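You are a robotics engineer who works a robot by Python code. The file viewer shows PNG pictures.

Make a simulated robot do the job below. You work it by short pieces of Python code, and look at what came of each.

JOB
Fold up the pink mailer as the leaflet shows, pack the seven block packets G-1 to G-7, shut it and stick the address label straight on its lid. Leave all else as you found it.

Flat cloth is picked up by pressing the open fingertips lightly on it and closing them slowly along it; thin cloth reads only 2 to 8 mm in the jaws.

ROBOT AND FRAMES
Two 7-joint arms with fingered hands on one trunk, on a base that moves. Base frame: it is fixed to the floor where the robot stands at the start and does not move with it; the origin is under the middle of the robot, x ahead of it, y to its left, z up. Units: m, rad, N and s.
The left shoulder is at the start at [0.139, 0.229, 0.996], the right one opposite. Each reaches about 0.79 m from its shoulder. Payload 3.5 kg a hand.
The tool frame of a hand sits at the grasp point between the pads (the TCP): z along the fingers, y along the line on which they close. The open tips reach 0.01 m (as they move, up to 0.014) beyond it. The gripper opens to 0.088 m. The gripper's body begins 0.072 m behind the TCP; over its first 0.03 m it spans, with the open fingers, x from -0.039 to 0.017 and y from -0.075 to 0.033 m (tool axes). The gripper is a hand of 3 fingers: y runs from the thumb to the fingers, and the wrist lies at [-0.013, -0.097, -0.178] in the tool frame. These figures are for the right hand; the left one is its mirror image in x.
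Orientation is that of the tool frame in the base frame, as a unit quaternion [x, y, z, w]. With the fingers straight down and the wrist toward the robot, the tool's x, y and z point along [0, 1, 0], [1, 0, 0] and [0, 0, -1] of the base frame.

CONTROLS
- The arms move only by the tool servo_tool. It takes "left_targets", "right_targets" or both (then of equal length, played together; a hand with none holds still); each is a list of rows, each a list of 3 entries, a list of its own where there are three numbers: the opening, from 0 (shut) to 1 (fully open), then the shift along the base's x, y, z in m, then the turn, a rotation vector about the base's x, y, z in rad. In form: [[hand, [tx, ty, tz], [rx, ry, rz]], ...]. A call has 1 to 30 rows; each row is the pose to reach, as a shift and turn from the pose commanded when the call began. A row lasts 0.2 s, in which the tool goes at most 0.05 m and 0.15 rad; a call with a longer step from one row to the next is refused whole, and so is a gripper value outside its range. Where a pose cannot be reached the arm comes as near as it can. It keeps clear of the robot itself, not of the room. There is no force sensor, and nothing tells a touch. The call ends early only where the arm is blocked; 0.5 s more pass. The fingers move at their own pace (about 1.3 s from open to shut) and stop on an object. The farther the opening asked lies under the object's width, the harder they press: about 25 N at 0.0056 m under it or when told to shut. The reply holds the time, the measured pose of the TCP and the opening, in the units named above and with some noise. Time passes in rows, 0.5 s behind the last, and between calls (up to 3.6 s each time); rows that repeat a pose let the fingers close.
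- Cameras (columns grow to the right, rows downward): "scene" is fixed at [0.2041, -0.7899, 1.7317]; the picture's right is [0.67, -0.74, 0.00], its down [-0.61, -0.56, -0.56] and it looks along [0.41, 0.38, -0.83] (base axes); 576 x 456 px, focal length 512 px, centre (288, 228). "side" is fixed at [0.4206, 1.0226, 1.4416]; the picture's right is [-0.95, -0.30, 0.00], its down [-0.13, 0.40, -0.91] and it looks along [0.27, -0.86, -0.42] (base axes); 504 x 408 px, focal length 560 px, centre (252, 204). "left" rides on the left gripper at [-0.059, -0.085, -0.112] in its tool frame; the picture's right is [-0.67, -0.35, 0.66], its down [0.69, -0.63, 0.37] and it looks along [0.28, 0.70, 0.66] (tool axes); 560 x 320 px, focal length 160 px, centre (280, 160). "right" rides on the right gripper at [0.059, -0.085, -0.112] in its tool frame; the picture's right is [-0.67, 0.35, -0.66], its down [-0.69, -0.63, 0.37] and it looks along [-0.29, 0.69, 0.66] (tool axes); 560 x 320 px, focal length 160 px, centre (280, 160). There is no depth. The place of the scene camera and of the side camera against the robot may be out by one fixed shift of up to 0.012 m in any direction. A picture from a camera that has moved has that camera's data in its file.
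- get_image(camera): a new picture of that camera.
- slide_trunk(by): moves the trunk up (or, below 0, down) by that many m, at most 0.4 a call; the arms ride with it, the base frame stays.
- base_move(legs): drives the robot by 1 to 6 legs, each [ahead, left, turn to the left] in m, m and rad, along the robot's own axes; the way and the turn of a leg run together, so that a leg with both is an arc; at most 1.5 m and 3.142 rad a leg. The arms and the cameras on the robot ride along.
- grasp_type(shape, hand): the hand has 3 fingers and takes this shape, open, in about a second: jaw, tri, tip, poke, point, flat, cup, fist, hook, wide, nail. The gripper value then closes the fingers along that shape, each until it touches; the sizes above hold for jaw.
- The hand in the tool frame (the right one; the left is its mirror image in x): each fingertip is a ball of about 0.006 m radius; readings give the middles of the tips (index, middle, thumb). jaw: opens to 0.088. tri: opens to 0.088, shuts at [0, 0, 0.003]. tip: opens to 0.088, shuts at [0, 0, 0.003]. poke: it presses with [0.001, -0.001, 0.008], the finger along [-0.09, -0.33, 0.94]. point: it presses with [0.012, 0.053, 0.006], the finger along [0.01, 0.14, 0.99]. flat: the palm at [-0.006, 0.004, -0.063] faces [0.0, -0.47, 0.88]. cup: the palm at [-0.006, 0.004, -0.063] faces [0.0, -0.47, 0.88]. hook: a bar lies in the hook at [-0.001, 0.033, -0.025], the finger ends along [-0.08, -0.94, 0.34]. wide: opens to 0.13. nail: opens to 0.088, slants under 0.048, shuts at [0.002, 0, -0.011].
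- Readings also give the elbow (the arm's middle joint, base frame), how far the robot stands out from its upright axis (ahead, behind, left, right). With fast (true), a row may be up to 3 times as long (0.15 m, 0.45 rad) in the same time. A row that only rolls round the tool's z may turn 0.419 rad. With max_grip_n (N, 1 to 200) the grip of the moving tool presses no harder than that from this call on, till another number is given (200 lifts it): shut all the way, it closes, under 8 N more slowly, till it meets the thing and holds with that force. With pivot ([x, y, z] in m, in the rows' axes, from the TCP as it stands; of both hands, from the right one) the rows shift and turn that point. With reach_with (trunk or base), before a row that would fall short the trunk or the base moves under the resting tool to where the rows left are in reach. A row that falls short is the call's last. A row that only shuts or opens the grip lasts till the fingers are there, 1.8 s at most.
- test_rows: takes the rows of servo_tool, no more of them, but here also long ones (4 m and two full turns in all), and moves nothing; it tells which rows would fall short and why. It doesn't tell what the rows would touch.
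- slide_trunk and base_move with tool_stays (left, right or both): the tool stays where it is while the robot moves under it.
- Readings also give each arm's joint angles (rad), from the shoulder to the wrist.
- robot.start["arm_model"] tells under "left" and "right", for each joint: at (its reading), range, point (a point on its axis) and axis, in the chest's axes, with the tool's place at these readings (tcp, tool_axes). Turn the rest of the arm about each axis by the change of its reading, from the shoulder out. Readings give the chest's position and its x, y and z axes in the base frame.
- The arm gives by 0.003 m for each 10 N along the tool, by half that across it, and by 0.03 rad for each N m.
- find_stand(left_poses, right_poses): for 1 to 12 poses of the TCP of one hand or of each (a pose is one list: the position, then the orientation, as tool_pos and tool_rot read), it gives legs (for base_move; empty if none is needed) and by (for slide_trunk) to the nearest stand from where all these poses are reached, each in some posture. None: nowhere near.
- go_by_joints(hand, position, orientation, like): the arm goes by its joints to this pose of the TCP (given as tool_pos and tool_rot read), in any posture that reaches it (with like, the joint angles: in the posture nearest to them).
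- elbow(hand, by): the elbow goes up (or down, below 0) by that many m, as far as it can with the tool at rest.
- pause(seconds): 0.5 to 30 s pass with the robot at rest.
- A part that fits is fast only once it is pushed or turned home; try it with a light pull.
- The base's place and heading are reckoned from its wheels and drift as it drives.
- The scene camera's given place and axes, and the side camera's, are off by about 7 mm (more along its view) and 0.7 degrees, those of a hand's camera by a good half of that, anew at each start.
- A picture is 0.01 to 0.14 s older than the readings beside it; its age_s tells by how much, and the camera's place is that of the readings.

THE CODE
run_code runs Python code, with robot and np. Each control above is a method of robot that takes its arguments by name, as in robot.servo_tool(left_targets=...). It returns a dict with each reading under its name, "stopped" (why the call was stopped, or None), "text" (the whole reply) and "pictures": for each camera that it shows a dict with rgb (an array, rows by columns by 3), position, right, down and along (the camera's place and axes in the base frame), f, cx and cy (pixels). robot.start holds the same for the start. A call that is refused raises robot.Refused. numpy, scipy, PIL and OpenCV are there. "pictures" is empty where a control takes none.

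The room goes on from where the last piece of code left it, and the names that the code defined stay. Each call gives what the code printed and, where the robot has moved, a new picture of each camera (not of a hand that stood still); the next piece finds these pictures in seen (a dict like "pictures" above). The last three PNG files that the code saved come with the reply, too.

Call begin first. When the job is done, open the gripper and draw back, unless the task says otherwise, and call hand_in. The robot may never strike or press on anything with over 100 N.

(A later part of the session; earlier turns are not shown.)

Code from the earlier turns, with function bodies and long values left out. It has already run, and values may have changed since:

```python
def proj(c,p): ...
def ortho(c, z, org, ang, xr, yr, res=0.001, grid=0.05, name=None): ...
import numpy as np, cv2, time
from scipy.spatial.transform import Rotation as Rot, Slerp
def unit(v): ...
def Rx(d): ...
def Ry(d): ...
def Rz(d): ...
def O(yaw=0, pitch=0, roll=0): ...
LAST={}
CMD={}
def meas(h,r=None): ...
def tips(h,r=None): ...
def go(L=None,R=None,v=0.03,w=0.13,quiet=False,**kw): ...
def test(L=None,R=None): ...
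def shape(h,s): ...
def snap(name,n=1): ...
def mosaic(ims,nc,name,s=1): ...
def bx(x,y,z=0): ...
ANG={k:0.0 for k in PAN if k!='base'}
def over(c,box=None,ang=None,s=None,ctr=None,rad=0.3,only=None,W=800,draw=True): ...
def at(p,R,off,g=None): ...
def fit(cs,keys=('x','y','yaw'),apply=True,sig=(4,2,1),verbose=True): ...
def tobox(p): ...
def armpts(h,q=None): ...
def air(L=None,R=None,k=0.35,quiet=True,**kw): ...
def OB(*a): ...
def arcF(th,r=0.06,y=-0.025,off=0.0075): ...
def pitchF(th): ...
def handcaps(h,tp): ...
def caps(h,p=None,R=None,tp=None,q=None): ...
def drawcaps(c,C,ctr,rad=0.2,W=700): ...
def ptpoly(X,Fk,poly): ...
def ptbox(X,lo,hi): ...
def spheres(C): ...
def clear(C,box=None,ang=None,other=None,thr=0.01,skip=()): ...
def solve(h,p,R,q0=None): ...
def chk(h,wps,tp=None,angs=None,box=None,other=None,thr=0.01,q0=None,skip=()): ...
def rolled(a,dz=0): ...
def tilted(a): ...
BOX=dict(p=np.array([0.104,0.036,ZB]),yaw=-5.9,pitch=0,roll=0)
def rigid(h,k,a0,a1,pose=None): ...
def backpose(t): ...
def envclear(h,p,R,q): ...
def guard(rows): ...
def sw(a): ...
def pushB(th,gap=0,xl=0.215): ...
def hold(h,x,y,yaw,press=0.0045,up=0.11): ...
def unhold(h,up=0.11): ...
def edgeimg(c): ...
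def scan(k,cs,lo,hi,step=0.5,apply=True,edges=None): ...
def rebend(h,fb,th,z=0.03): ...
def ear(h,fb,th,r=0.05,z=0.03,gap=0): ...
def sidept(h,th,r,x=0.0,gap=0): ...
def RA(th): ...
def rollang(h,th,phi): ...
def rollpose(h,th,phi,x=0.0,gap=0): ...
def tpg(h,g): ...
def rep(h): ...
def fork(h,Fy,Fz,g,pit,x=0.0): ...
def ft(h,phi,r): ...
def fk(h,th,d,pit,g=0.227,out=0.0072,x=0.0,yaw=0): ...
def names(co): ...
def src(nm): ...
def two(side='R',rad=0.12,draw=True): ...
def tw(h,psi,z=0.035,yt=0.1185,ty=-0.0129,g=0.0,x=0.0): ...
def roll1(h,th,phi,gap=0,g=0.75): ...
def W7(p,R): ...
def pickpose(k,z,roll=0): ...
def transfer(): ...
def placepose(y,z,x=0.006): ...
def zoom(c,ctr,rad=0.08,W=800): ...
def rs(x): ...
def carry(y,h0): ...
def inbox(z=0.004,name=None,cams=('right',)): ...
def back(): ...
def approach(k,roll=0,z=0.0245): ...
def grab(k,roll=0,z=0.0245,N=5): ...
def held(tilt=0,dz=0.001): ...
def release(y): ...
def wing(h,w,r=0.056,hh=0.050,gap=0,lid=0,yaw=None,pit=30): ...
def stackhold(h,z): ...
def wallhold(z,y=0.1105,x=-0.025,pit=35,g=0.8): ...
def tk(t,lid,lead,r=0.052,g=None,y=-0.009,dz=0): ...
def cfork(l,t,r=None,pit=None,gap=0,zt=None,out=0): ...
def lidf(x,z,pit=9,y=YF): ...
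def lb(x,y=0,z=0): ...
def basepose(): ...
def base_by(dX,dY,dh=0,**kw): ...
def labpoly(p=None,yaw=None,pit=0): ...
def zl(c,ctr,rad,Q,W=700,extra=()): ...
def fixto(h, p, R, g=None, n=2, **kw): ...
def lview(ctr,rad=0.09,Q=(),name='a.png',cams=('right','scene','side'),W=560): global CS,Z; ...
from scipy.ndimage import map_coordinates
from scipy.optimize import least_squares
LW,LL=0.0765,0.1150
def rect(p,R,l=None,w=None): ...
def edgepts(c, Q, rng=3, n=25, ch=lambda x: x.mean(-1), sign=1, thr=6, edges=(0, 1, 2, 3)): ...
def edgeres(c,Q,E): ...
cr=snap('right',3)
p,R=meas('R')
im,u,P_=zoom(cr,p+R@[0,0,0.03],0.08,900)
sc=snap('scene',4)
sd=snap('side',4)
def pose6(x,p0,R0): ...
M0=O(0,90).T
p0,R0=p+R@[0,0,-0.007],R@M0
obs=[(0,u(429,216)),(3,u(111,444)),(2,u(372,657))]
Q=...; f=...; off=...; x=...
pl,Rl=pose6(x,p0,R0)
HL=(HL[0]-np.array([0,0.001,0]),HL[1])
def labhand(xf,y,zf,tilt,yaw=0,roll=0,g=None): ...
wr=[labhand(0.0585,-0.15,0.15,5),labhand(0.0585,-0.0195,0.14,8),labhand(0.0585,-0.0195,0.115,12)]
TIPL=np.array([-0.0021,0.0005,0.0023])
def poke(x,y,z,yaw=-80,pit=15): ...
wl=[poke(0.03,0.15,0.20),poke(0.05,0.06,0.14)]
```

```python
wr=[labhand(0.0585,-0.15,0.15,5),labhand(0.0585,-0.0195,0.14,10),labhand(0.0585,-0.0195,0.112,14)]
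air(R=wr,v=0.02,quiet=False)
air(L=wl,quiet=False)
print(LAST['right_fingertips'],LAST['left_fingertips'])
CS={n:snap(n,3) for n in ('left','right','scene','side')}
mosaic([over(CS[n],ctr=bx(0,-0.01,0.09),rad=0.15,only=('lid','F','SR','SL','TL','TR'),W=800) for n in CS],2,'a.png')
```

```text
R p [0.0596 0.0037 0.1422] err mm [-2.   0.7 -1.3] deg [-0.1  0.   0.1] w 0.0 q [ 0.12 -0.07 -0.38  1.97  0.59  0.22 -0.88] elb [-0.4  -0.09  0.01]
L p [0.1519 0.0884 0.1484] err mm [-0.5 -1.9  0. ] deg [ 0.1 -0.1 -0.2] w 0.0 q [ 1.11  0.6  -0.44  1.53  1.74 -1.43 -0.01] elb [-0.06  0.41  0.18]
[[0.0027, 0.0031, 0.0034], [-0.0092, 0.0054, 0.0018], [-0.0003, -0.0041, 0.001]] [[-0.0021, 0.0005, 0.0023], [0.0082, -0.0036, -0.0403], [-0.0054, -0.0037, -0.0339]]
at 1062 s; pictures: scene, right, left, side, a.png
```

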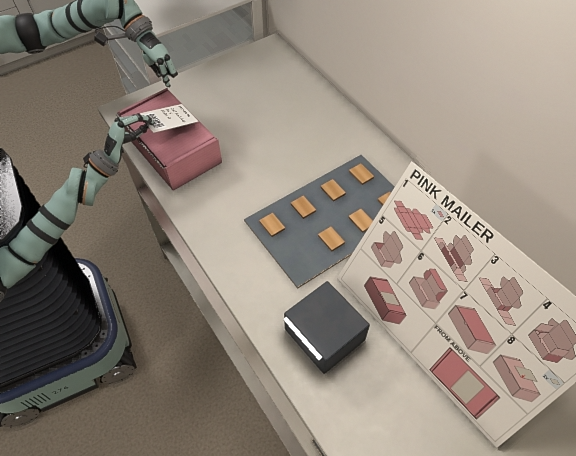

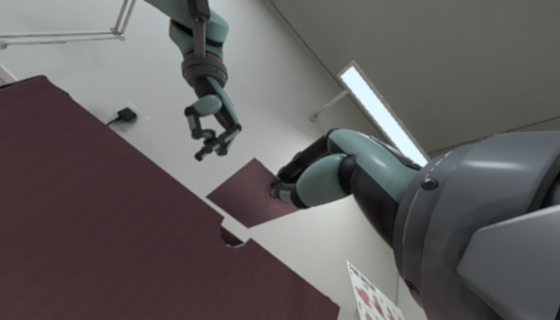

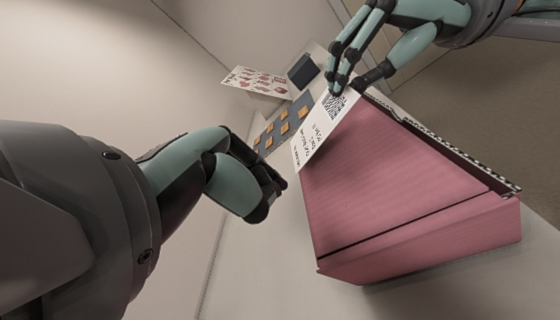

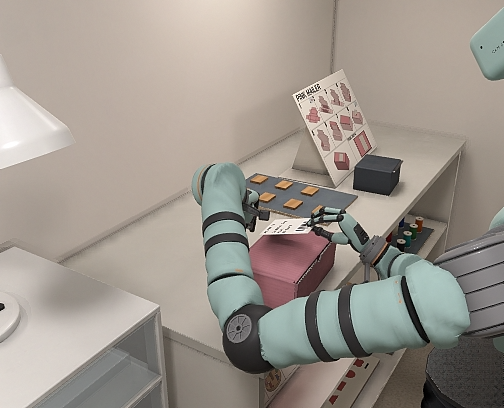

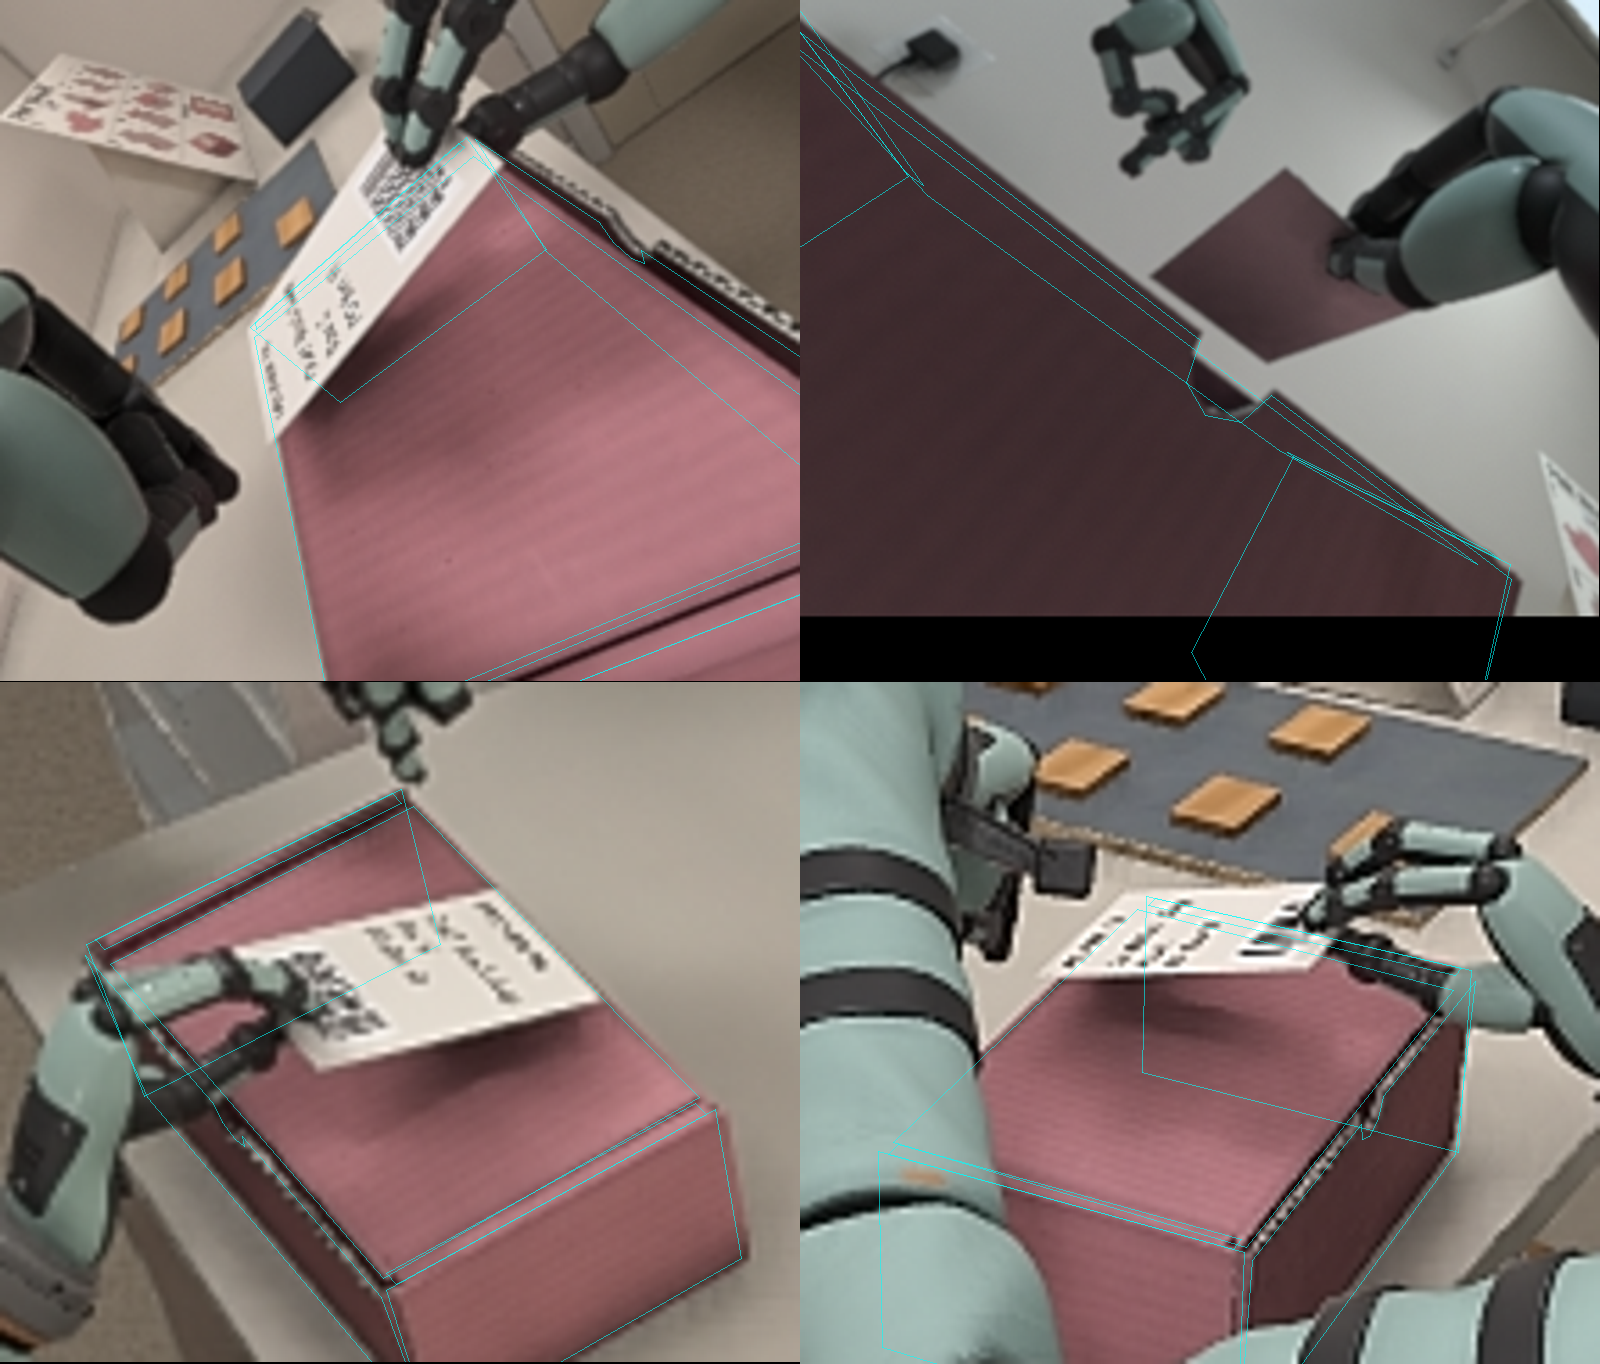

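```python
OFF=np.array([0.0028,-0.0004,0])
def labnow():
    p,R=meas('R');return p+R@HL[0],R@HL[1]
def labrep(pl,Rl,tag=''):
    Q=tobox(rect(pl,Rl));e=Rot.from_matrix(Rz(-BOX['yaw'])@Rl).as_euler('ZYX',degrees=True)
    print(tag,'far',((Q[2]+Q[3])*500).round(1),'near',((Q[0]+Q[1])*500).round(1),'yaw,tilt,roll',e.round(1))
def labfit(CS,names,p0,R0,rngs=(3,2,1.5),free=range(6),tag=''):
    x=np.zeros(6);free=list(free)
    for rg in rngs:
        Q=rect(*pose6(x,p0,R0));o={n:(OFF if n in('scene','side') else 0) for n in names}
        E={n:edgepts(CS[n],Q+o[n],rg,sign=-1 if n=='right' and CS[n]['position'][2]<0.09 else 1,ch=lambda a:a[...,1]) for n in names}
        def f(y):
            z=x.copy();z[free]=y;Q=rect(*pose6(z,p0,R0));return np.concatenate([edgeres(CS[n],Q+o[n],E[n]) for n in names]+[0.02*y])
        s=least_squares(f,x[free],loss='cauchy',f_scale=0.3);x[free]=s.x
    pl,Rl=pose6(x,p0,R0);labrep(pl,Rl,tag+str(names)+str([len(E[n]) for n in names])+' med %.2f'%np.median(np.abs(s.fun)));return pl,Rl
labrep(*labnow(),'model')
a=labfit(CS,('left','right'),*labnow());b=labfit(CS,('scene','side'),*labnow());c_=labfit(CS,('left','right','scene','side'),*labnow())
fit([CS['left'],CS['right']],('x','y','z','yaw'),apply=False);fit([CS['scene'],CS['side']],('x','y','z','yaw'),apply=False)
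Q=rect(*c_)
mosaic([zl(CS[n],Q.mean(0),0.08,Q+(OFF if n in('scene','side') else 0),700)[0] for n in CS],2,'a.png')
```

```text
model far [ 57.4 -20.4 109.9] near [-54.2 -20.4 137.7] yaw,tilt,roll [ 0. 14. -0.]
('left', 'right')[84, 88] med 0.11 far [ 55.  -24.2 108.1] near [-55.6 -20.8 139.4] yaw,tilt,roll [-1.8 15.8 -2.1]
('scene', 'side')[89, 89] med 0.19 far [ 55.3 -25.1 108.3] near [-55.1 -22.4 140.5] yaw,tilt,roll [-1.4 16.3 -1.3]
('left', 'right', 'scene', 'side')[84, 88, 87, 87] med 0.20 far [ 55.1 -24.4 108.2] near [-55.5 -20.8 139.5] yaw,tilt,roll [-1.9 15.8 -1.9]
fit [0.1037 0.03   0.0066] {'yaw': 4.8, 'pitch': 0.0, 'roll': 0.0} {} rms 0.29
fit [ 0.1113  0.0357 -0.0068] {'yaw': 5.4, 'pitch': 0.0, 'roll': 0.0} {} rms 0.288
at 1062 s; pictures: a.png
```

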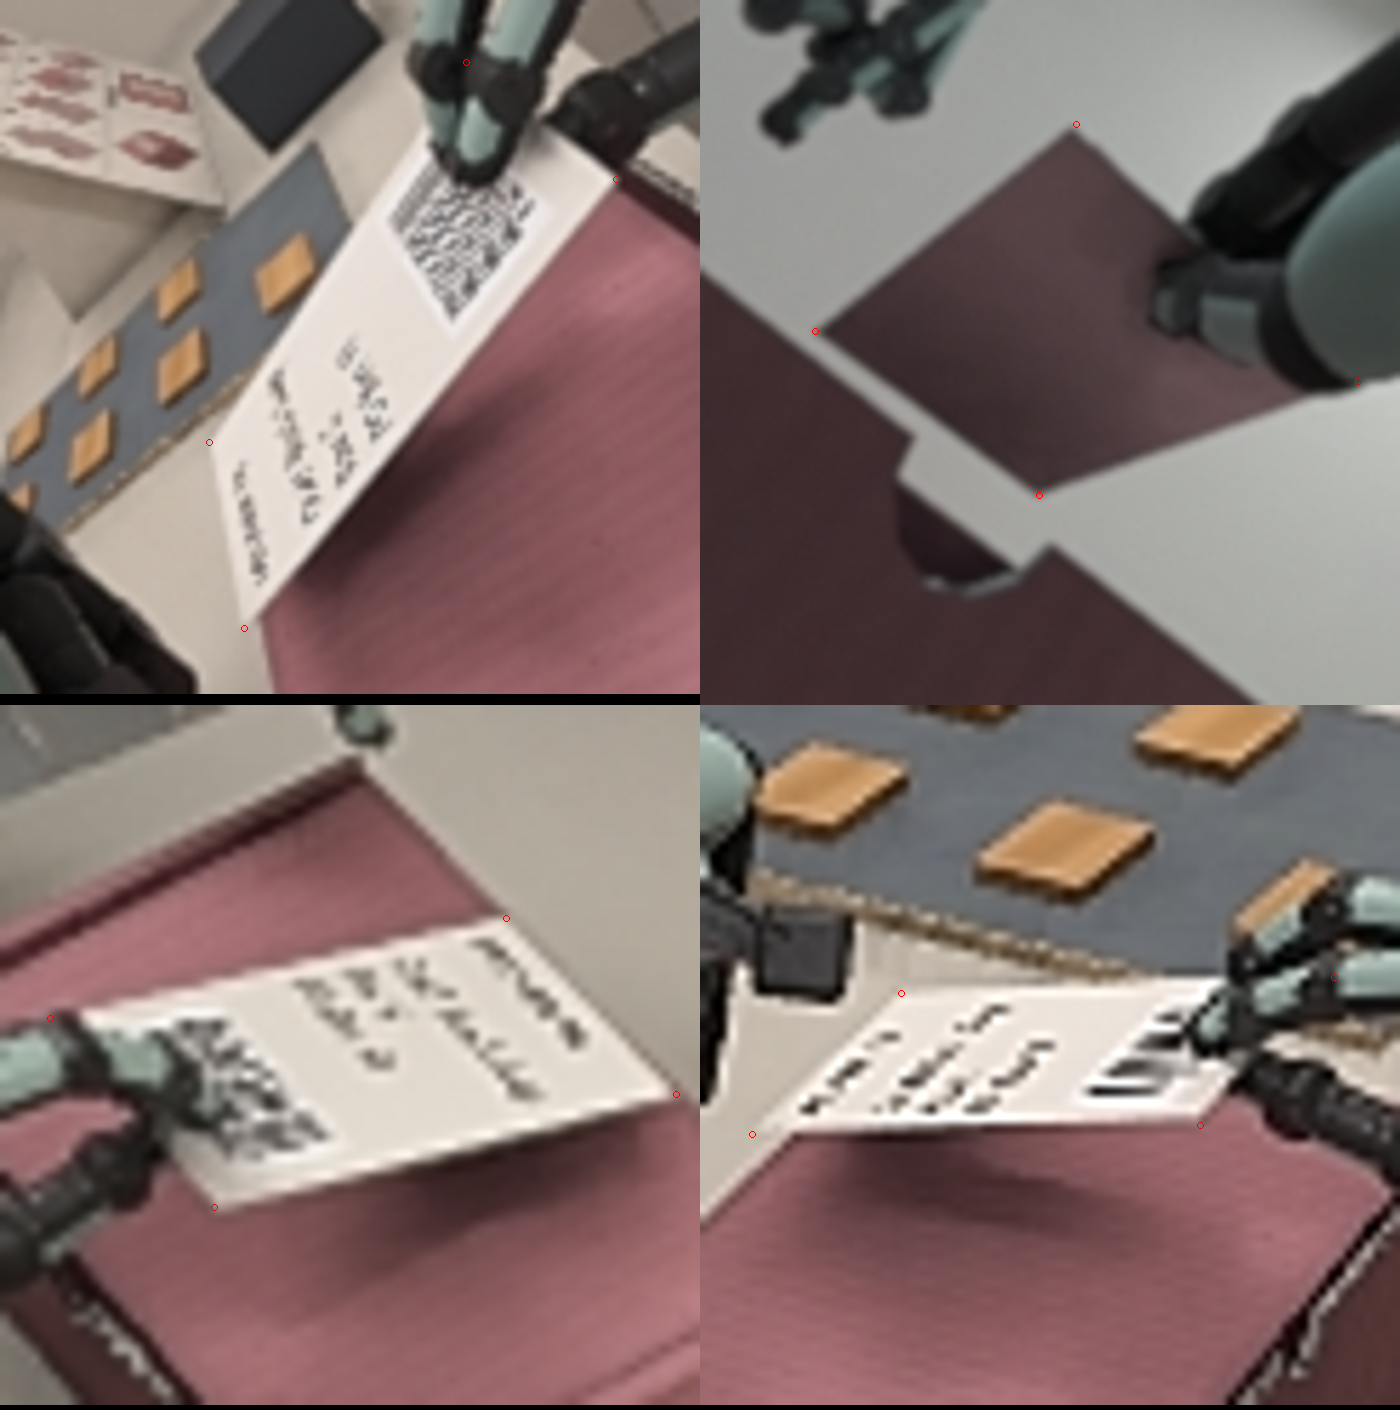

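```python
def setHL(pl,Rl):
    global HL
    p,R=meas('R');HL=((pl-p)@R,R.T@Rl)
setHL(*c_)
print(clear(caps('R',*labhand(0.0585,-0.0195,0.083,14)[:2]),thr=0.02))
fixto('R',*labhand(0.0585,-0.0195,0.094,14)[:2],v=0.008)
air(L=[poke(0.055,0.02,0.135)],v=0.02)
print(LAST['right_fingertips'])
CS={n:snap(n,3) for n in ('left','right','scene','side')}
labrep(*labnow(),'model')
a=labfit(CS,('left','right'),*labnow());b=labfit(CS,('scene','side'),*labnow());c_=labfit(CS,('left','right','scene','side'),*labnow())
def topv(c,z=0.082,res=0.00035): return ortho(c,BOX['p'][2]+z,BOX['p']+(OFF if c['name'] in('scene','side') else 0),np.radians(BOX['yaw']),(-0.1,0.1),(-0.135,0.135),res=res,grid=0.02)
mosaic([topv(CS['left']),topv(CS['scene']),zl(CS['side'],bx(0,-0.02,0.09),0.1,rect(*c_)+OFF,770)[0],zl(CS['left'],bx(-0.03,-0.02,0.09),0.09,rect(*c_),770)[0]],2,'a.png')
```

```text
F/thb -0, lid/thb 6, tuck/thb 6
R p [0.0628 0.0037 0.1238] err mm [-0.1 -0.2 -0.2] deg [ 0.  -0.1 -0.2] w 0.0002 q [ 0.17  0.03 -0.44  1.89  0.62  0.4  -0.9 ] elb [-0.39 -0.12  0.01]
[[0.0054, 0.0023, 0.0031], [-0.0102, 0.0048, 0.0041], [0.0, -0.0035, 0.0019]]
model far [ 58.3 -20.   94.2] near [-53.4 -20.  121.6] yaw,tilt,roll [-0.  13.8  0. ]
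('left', 'right')[54, 18] med 0.11 far [ 57.7 -17.4  91. ] near [-52.5 -21.2 123.5] yaw,tilt,roll [ 2.  16.4  1.3]
('scene', 'side')[87, 94] med 0.11 far [ 57.8 -16.7  89.6] near [-52.4 -21.  122.1] yaw,tilt,roll [ 2.2 16.5 -3.9]
('left', 'right', 'scene', 'side')[61, 15, 85, 95] med 0.20 far [ 57.3 -15.2  89.2] near [-52.8 -20.5 121.9] yaw,tilt,roll [ 2.7 16.5 -2.9]
at 1065 s; pictures: scene, right, left, side, a.png
```

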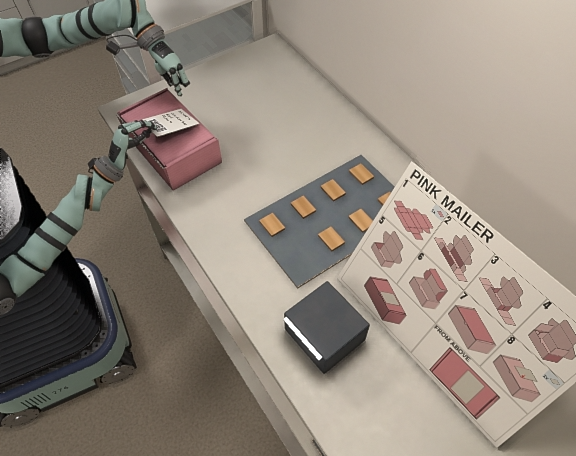

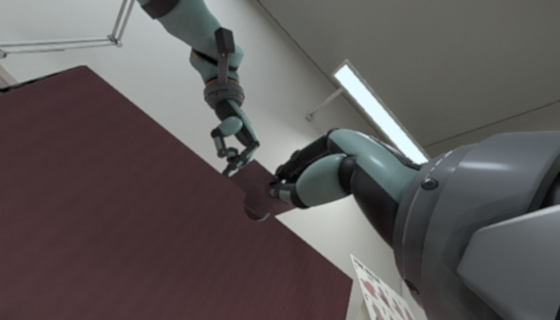

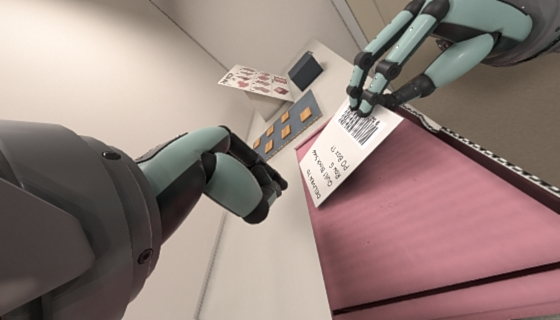

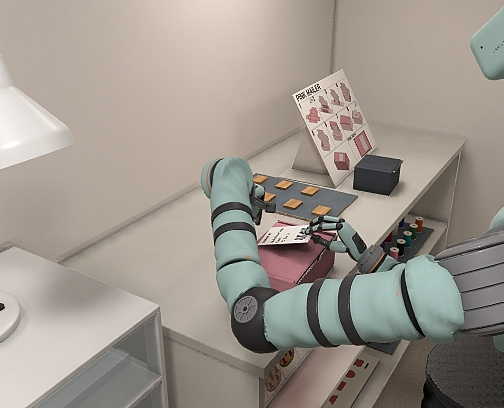

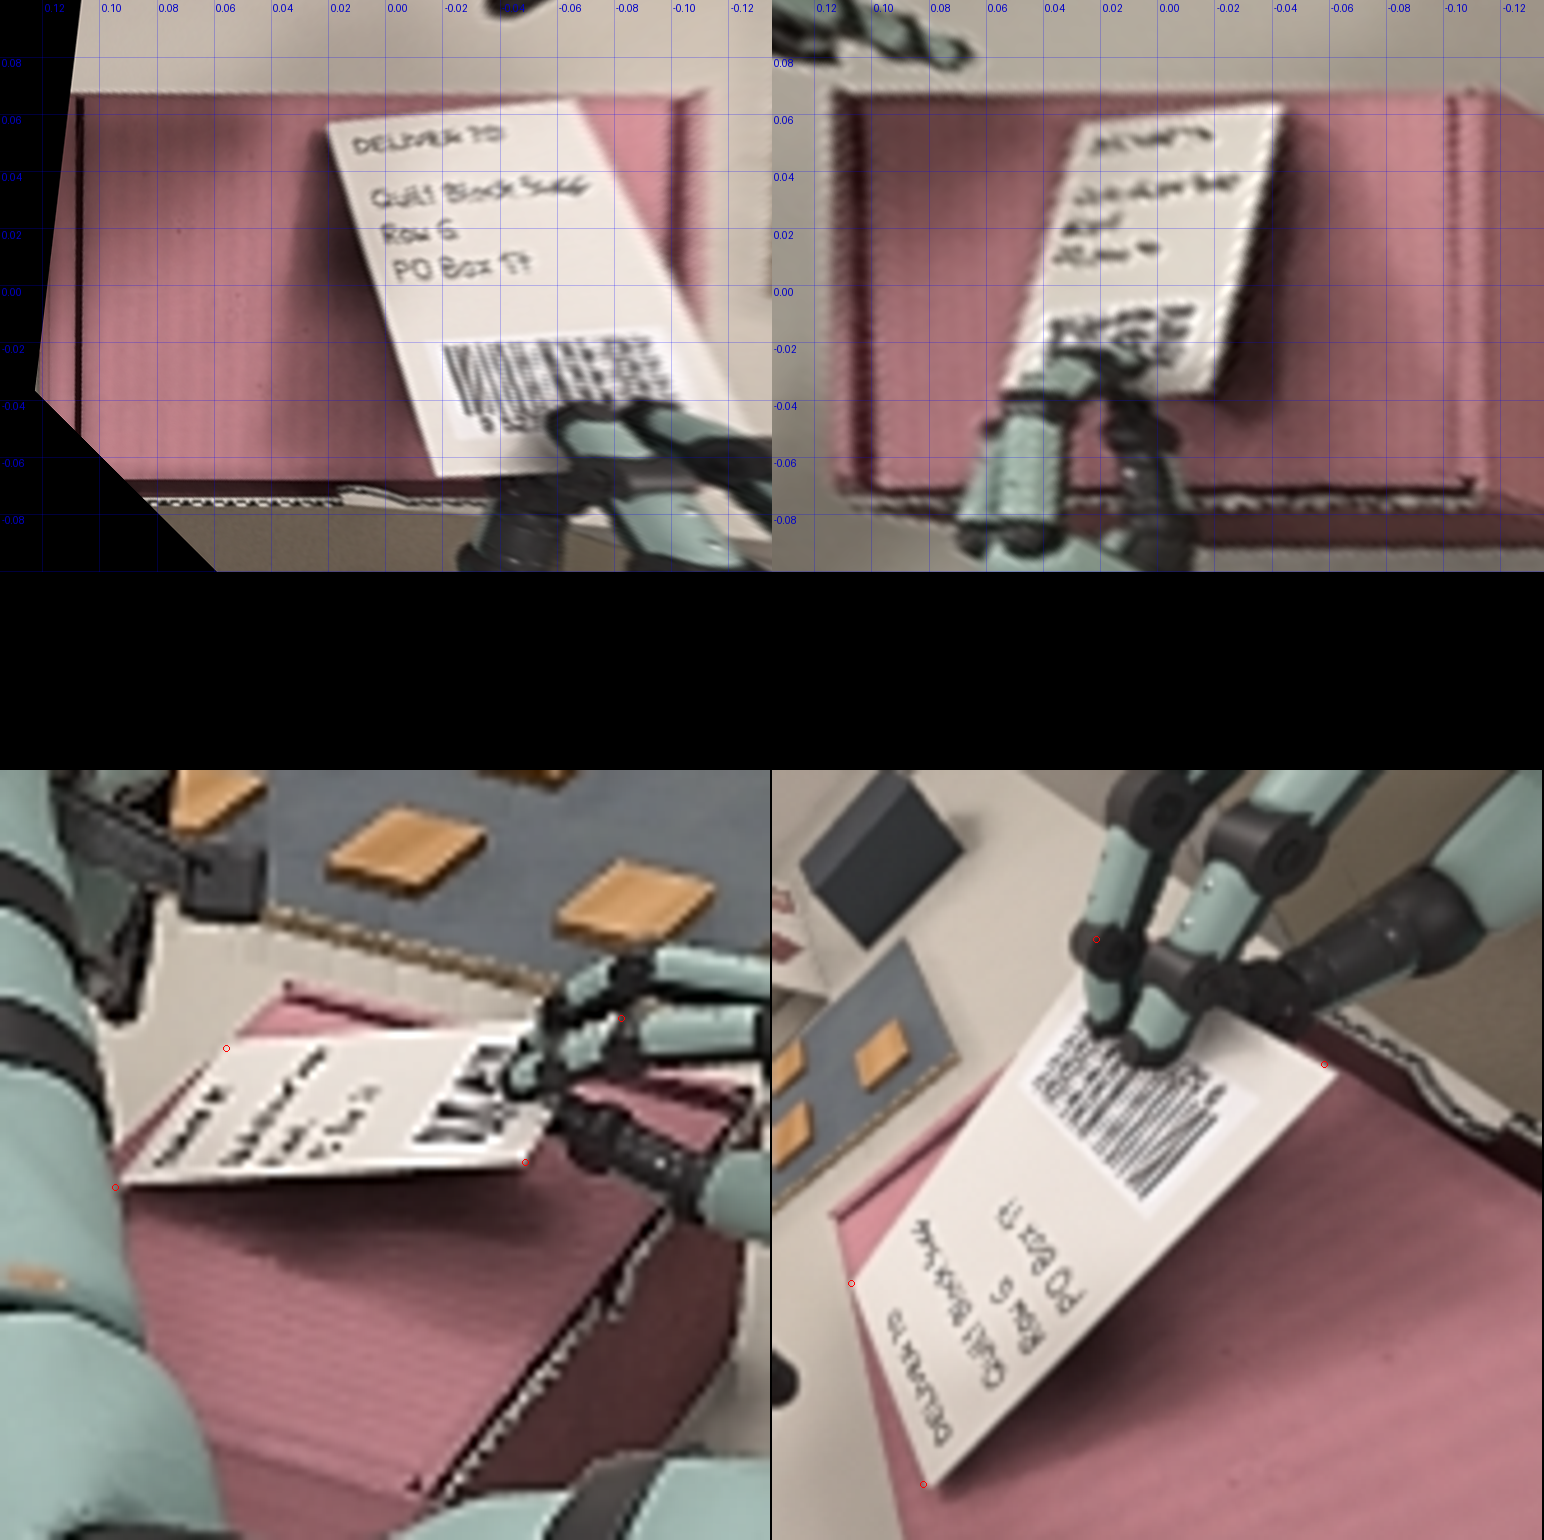

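```python
N3=('left','scene','side')
d=labfit(CS,N3,*b,rngs=(5,4,3,2,1.5,1.5))
e=labfit(CS,('left',),*d,rngs=(3,2,1.5))
e=labfit(CS,('left','scene'),*d,rngs=(3,2,1.5))
Q=rect(*d);print(tobox(Q).round(4))
mosaic([zl(CS[n],Q.mean(0),0.085,Q+(OFF if n in('scene','side') else 0),700)[0] for n in CS],2,'a.png')
print(CMD['R'][2],CMD['L'][2],LAST['text'])
```

```text
('left', 'scene', 'side')[61, 87, 94] med 0.20 far [ 57.4 -15.4  89.1] near [-52.7 -21.2 122. ] yaw,tilt,roll [ 3.  16.6 -3.1]
('left',)[87] med 0.08 far [ 57.  -13.5  89.1] near [-53.3 -18.3 121.5] yaw,tilt,roll [ 2.5 16.3 -4.7]
('left', 'scene')[87, 84] med 0.11 far [ 57.1 -13.8  89. ] near [-53.3 -19.5 120.3] yaw,tilt,roll [ 3.  15.8 -4.6]
[[-0.0552  0.0169  0.12  ]
 [-0.0501 -0.0593  0.124 ]
 [ 0.06   -0.0535  0.0911]
 [ 0.0548  0.0227  0.0871]]
0.0 1.0 time_s: 1064.6
left_tool_pos: [0.7279, 0.0361, 0.9194]
left_tool_rot: [0.992, 0.001, 0.001, 0.129]
left_grip_width: 0.0
left_shape: poke
left_fingertips: [[-0.0021, 0.0005, 0.0023], [0.0082, -0.0036, -0.0403], [-0.0054, -0.0037, -0.0339]]
left_joint angles: [1.173, 0.51, -0.485, 1.417, 1.676, -1.393, -0.035]
left_elbow: [0.6048, 0.4109, 0.9662]
right_tool_pos: [0.6196, 0.0163, 0.8998]
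right_tool_rot: [0.574, 0.487, 0.435, 0.494]
right_grip_width: 0.0
right_shape: jaw
right_fingertips: [[0.0054, 0.0023, 0.0031], [-0.0102, 0.0048, 0.0041], [0.0, -0.0035, 0.0019]]
right_joint angles: [0.168, 0.033, -0.442, 1.888, 0.621, 0.401, -0.901]
right_elbow: [0.146, 0.0064, 0.7814]
left joints allow a turn about the tool's z of: [1.222, -2.269]
trunk travel left (down, up): [-0.173, 0.281]
robot x, y, heading: [0.1582, 0.2555, -0.39]
stands out: [0.64, 0.251, 0.388, 0.303]
chest position: [0.1887, 0.2418, 1.0926]
chest axes: [[0.9042, -0.3717, -0.2102], [0.3802, 0.9249, -0.0002], [0.1945, -0.0798, 0.9777]]
at 1065 s; pictures: a.png
```

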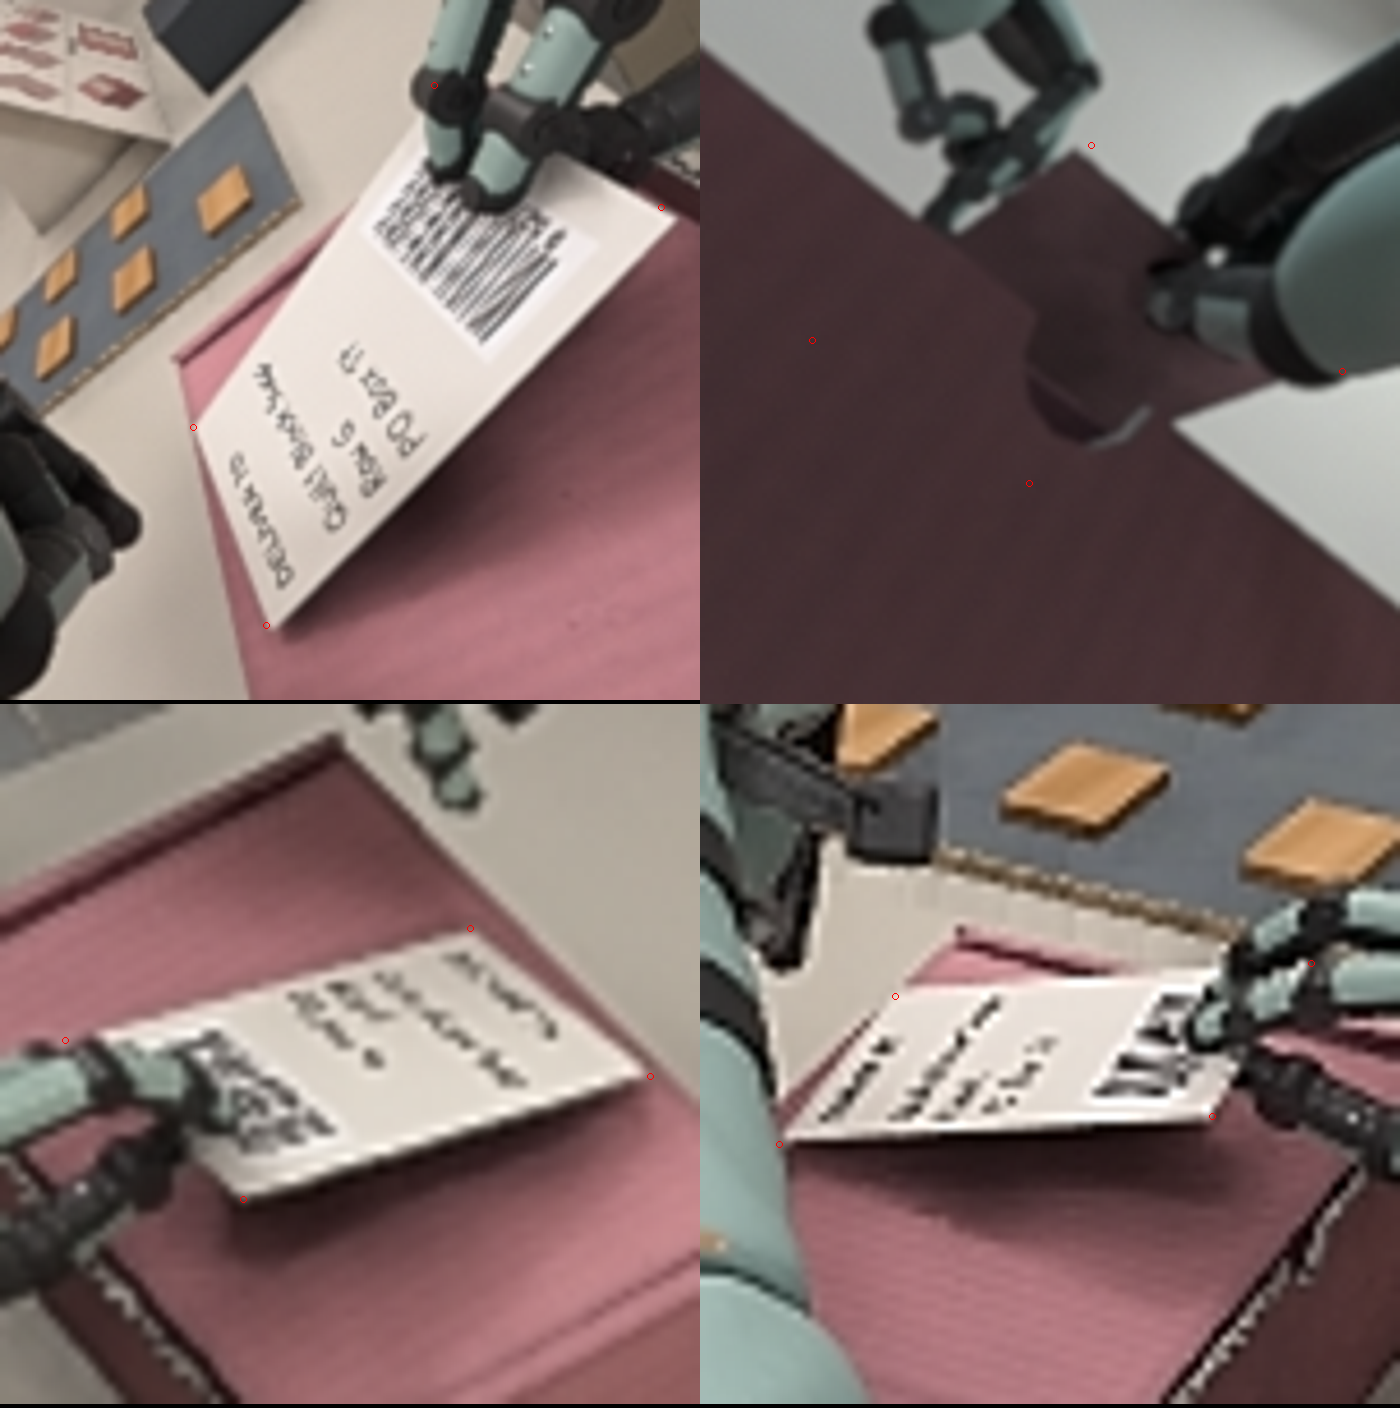

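```python
setHL(*e)
w=labhand(0.057,-0.0195,0.089,16)
print(clear(caps('R',*labhand(0.057,-0.0195,0.083,16)[:2]),thr=0.02))
go(R=[w,w],L=[poke(0.051,-0.005,0.118),poke(0.051,-0.0195,0.108)],v=0.01)
print(LAST['right_fingertips'])
def labmeas(show=True,init=None):
    global CS,d,e
    CS={n:snap(n,2) for n in ('left','scene','side')}
    if init is None: init=labnow();labrep(*init,'model')
    d=labfit(CS,N3,*init,rngs=(5,4,3,2,1.5));e=labfit(CS,('left','scene'),*d,rngs=(4,3,2,1.5));labfit(CS,('left',),*e,rngs=(3,2,1.5))
    print(tobox(rect(*e)).round(4).tolist(),'Ltip',tobox(tips('L')[0]).round(4))
    Q=rect(*e)
    if show: mosaic([topv(CS['left'])]+[zl(CS[n],Q.mean(0),0.085,Q+(OFF if n in('scene','side') else 0),571,extra=[tips('L')[0]])[0] for n in CS],2,'a.png')
labmeas()
```

```text
F/thb 4, lid/thb 9, tuck/thb 9
L p [0.1605 0.0096 0.116 ] err mm [ 0.7 -1.6 -0.4] deg [ 0.2  0.1 -0.1] w 0.0 q [ 1.18  0.4  -0.53  1.33  1.57 -1.31 -0.07] elb [-0.05  0.35  0.18]
R p [0.0615 0.0014 0.1236] err mm [-1.2 -1.6 -0.6] deg [ 0.1  0.1 -0.1] w 0.0001 q [ 0.14 -0.04 -0.45  1.88  0.68  0.48 -1.02] elb [-0.4  -0.1   0.01]
[[0.0054, 0.0023, 0.0031], [-0.009, 0.0052, 0.0031], [0.0, -0.0035, 0.0019]]
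model far [ 55.7 -21.2  88.3] near [-54.8 -20.9 120.1] yaw,tilt,roll [-0.1 16.1  0.1]
('left', 'scene', 'side')[87, 89, 51] med 0.29 far [ 55.4 -19.4  88.1] near [-55.  -20.4 120.6] yaw,tilt,roll [ 0.5 16.4  0.6]
('left', 'scene')[87, 87] med 0.12 far [ 55.4 -19.4  88.1] near [-55.  -20.6 120.4] yaw,tilt,roll [ 0.6 16.3  0.6]
('left',)[86] med 0.09 far [ 55.3 -19.4  88.1] near [-55.  -20.1 120.8] yaw,tilt,roll [ 0.4 16.5  0.6]
[[-0.0553, 0.0177, 0.1208], [-0.0547, -0.0588, 0.12], [0.0556, -0.0576, 0.0877], [0.0551, 0.0189, 0.0885]] Ltip [ 0.0515 -0.0211  0.1076]
at 1066 s; pictures: scene, right, left, side, a.png
```

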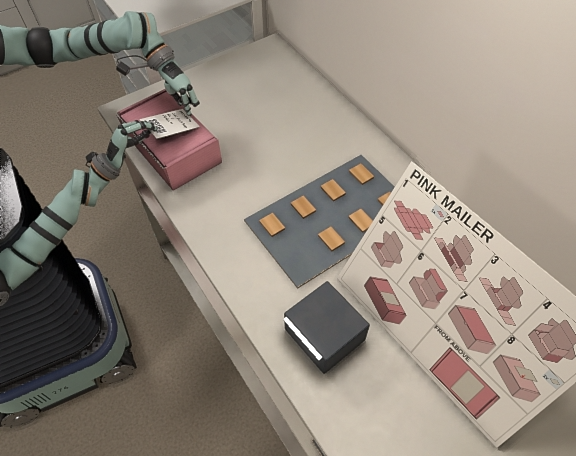

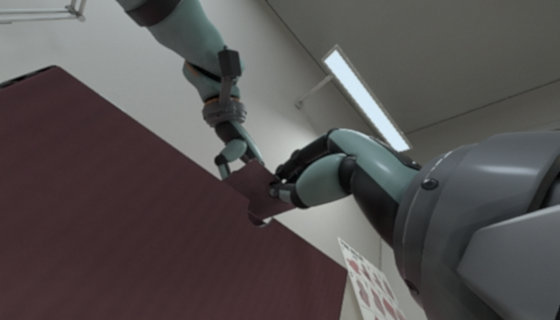

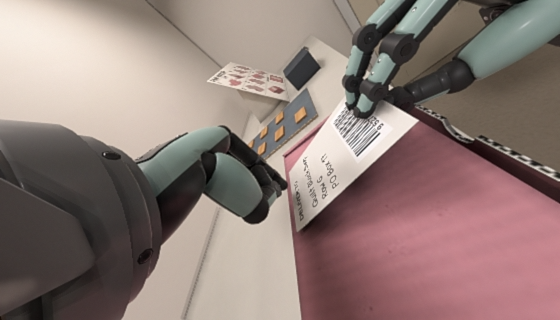

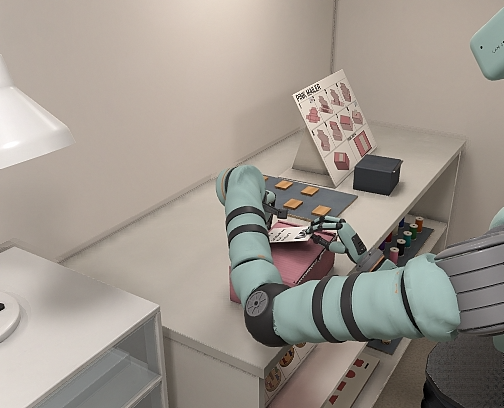

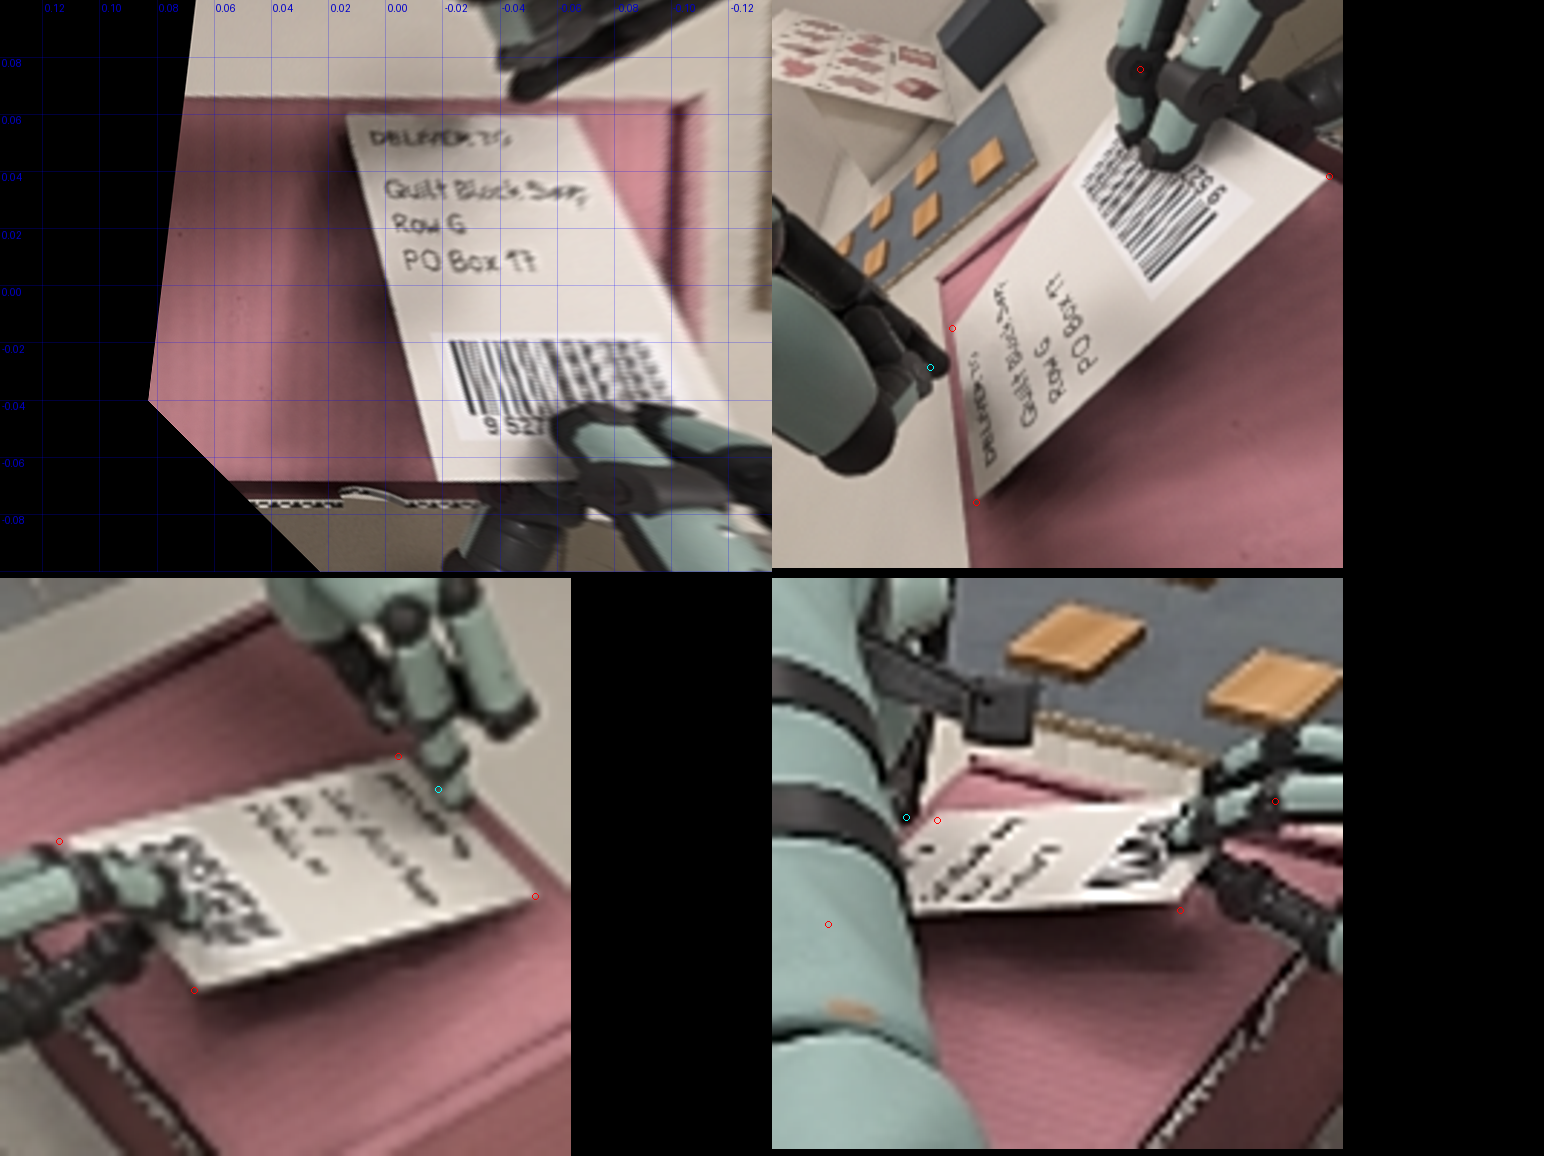

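```python
setHL(*e)
w=labhand(0.0575,-0.0195,0.0825,15.7,yaw=0.1)
print(clear(caps('R',*w[:2]),thr=0.02))
go(R=[w,w],L=[poke(0.050,-0.0195,0.102),poke(0.050,-0.0195,0.100)],v=0.003)
print(LAST['right_fingertips'])
labmeas()
```

```text
F/thb 2, lid/thb 8, tuck/thb 8
L p [0.159  0.0109 0.1088] err mm [ 0.1 -0.3  0.4] deg [ 0.2  0.1 -0.1] w 0.0 q [ 1.17  0.4  -0.53  1.33  1.57 -1.3  -0.08] elb [-0.05  0.35  0.17]
R p [0.0616 0.0015 0.1165] err mm [-1.7 -0.9 -0.4] deg [ 0.   0.1 -0.1] w 0.0 q [ 0.16 -0.02 -0.46  1.84  0.65  0.53 -1.01] elb [-0.4  -0.11  0.01]
[[0.0054, 0.0023, 0.0031], [-0.009, 0.0052, 0.0031], [0.0012, -0.0036, 0.0023]]
model far [ 55.7 -20.5  82. ] near [-54.9 -20.4 113.2] yaw,tilt,roll [-0.  15.8  0. ]
('left', 'scene', 'side')[88, 90, 53] med 0.31 far [ 56.5 -18.9  83.6] near [-54.5 -20.5 113.6] yaw,tilt,roll [ 0.8 15.1  0.5]
('left', 'scene')[88, 88] med 0.20 far [ 56.5 -18.9  83.6] near [-54.5 -20.6 113.5] yaw,tilt,roll [ 0.9 15.1  0.6]
('left',)[88] med 0.08 far [ 56.4 -18.5  83.8] near [-54.4 -19.2 114.8] yaw,tilt,roll [ 0.4 15.7  0.7]
[[-0.055, 0.0176, 0.1138], [-0.054, -0.0589, 0.1131], [0.057, -0.0571, 0.0832], [0.056, 0.0193, 0.0839]] Ltip [ 0.0501 -0.0198  0.1004]
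at 1067 s; pictures: scene, right, left, side, a.png
```

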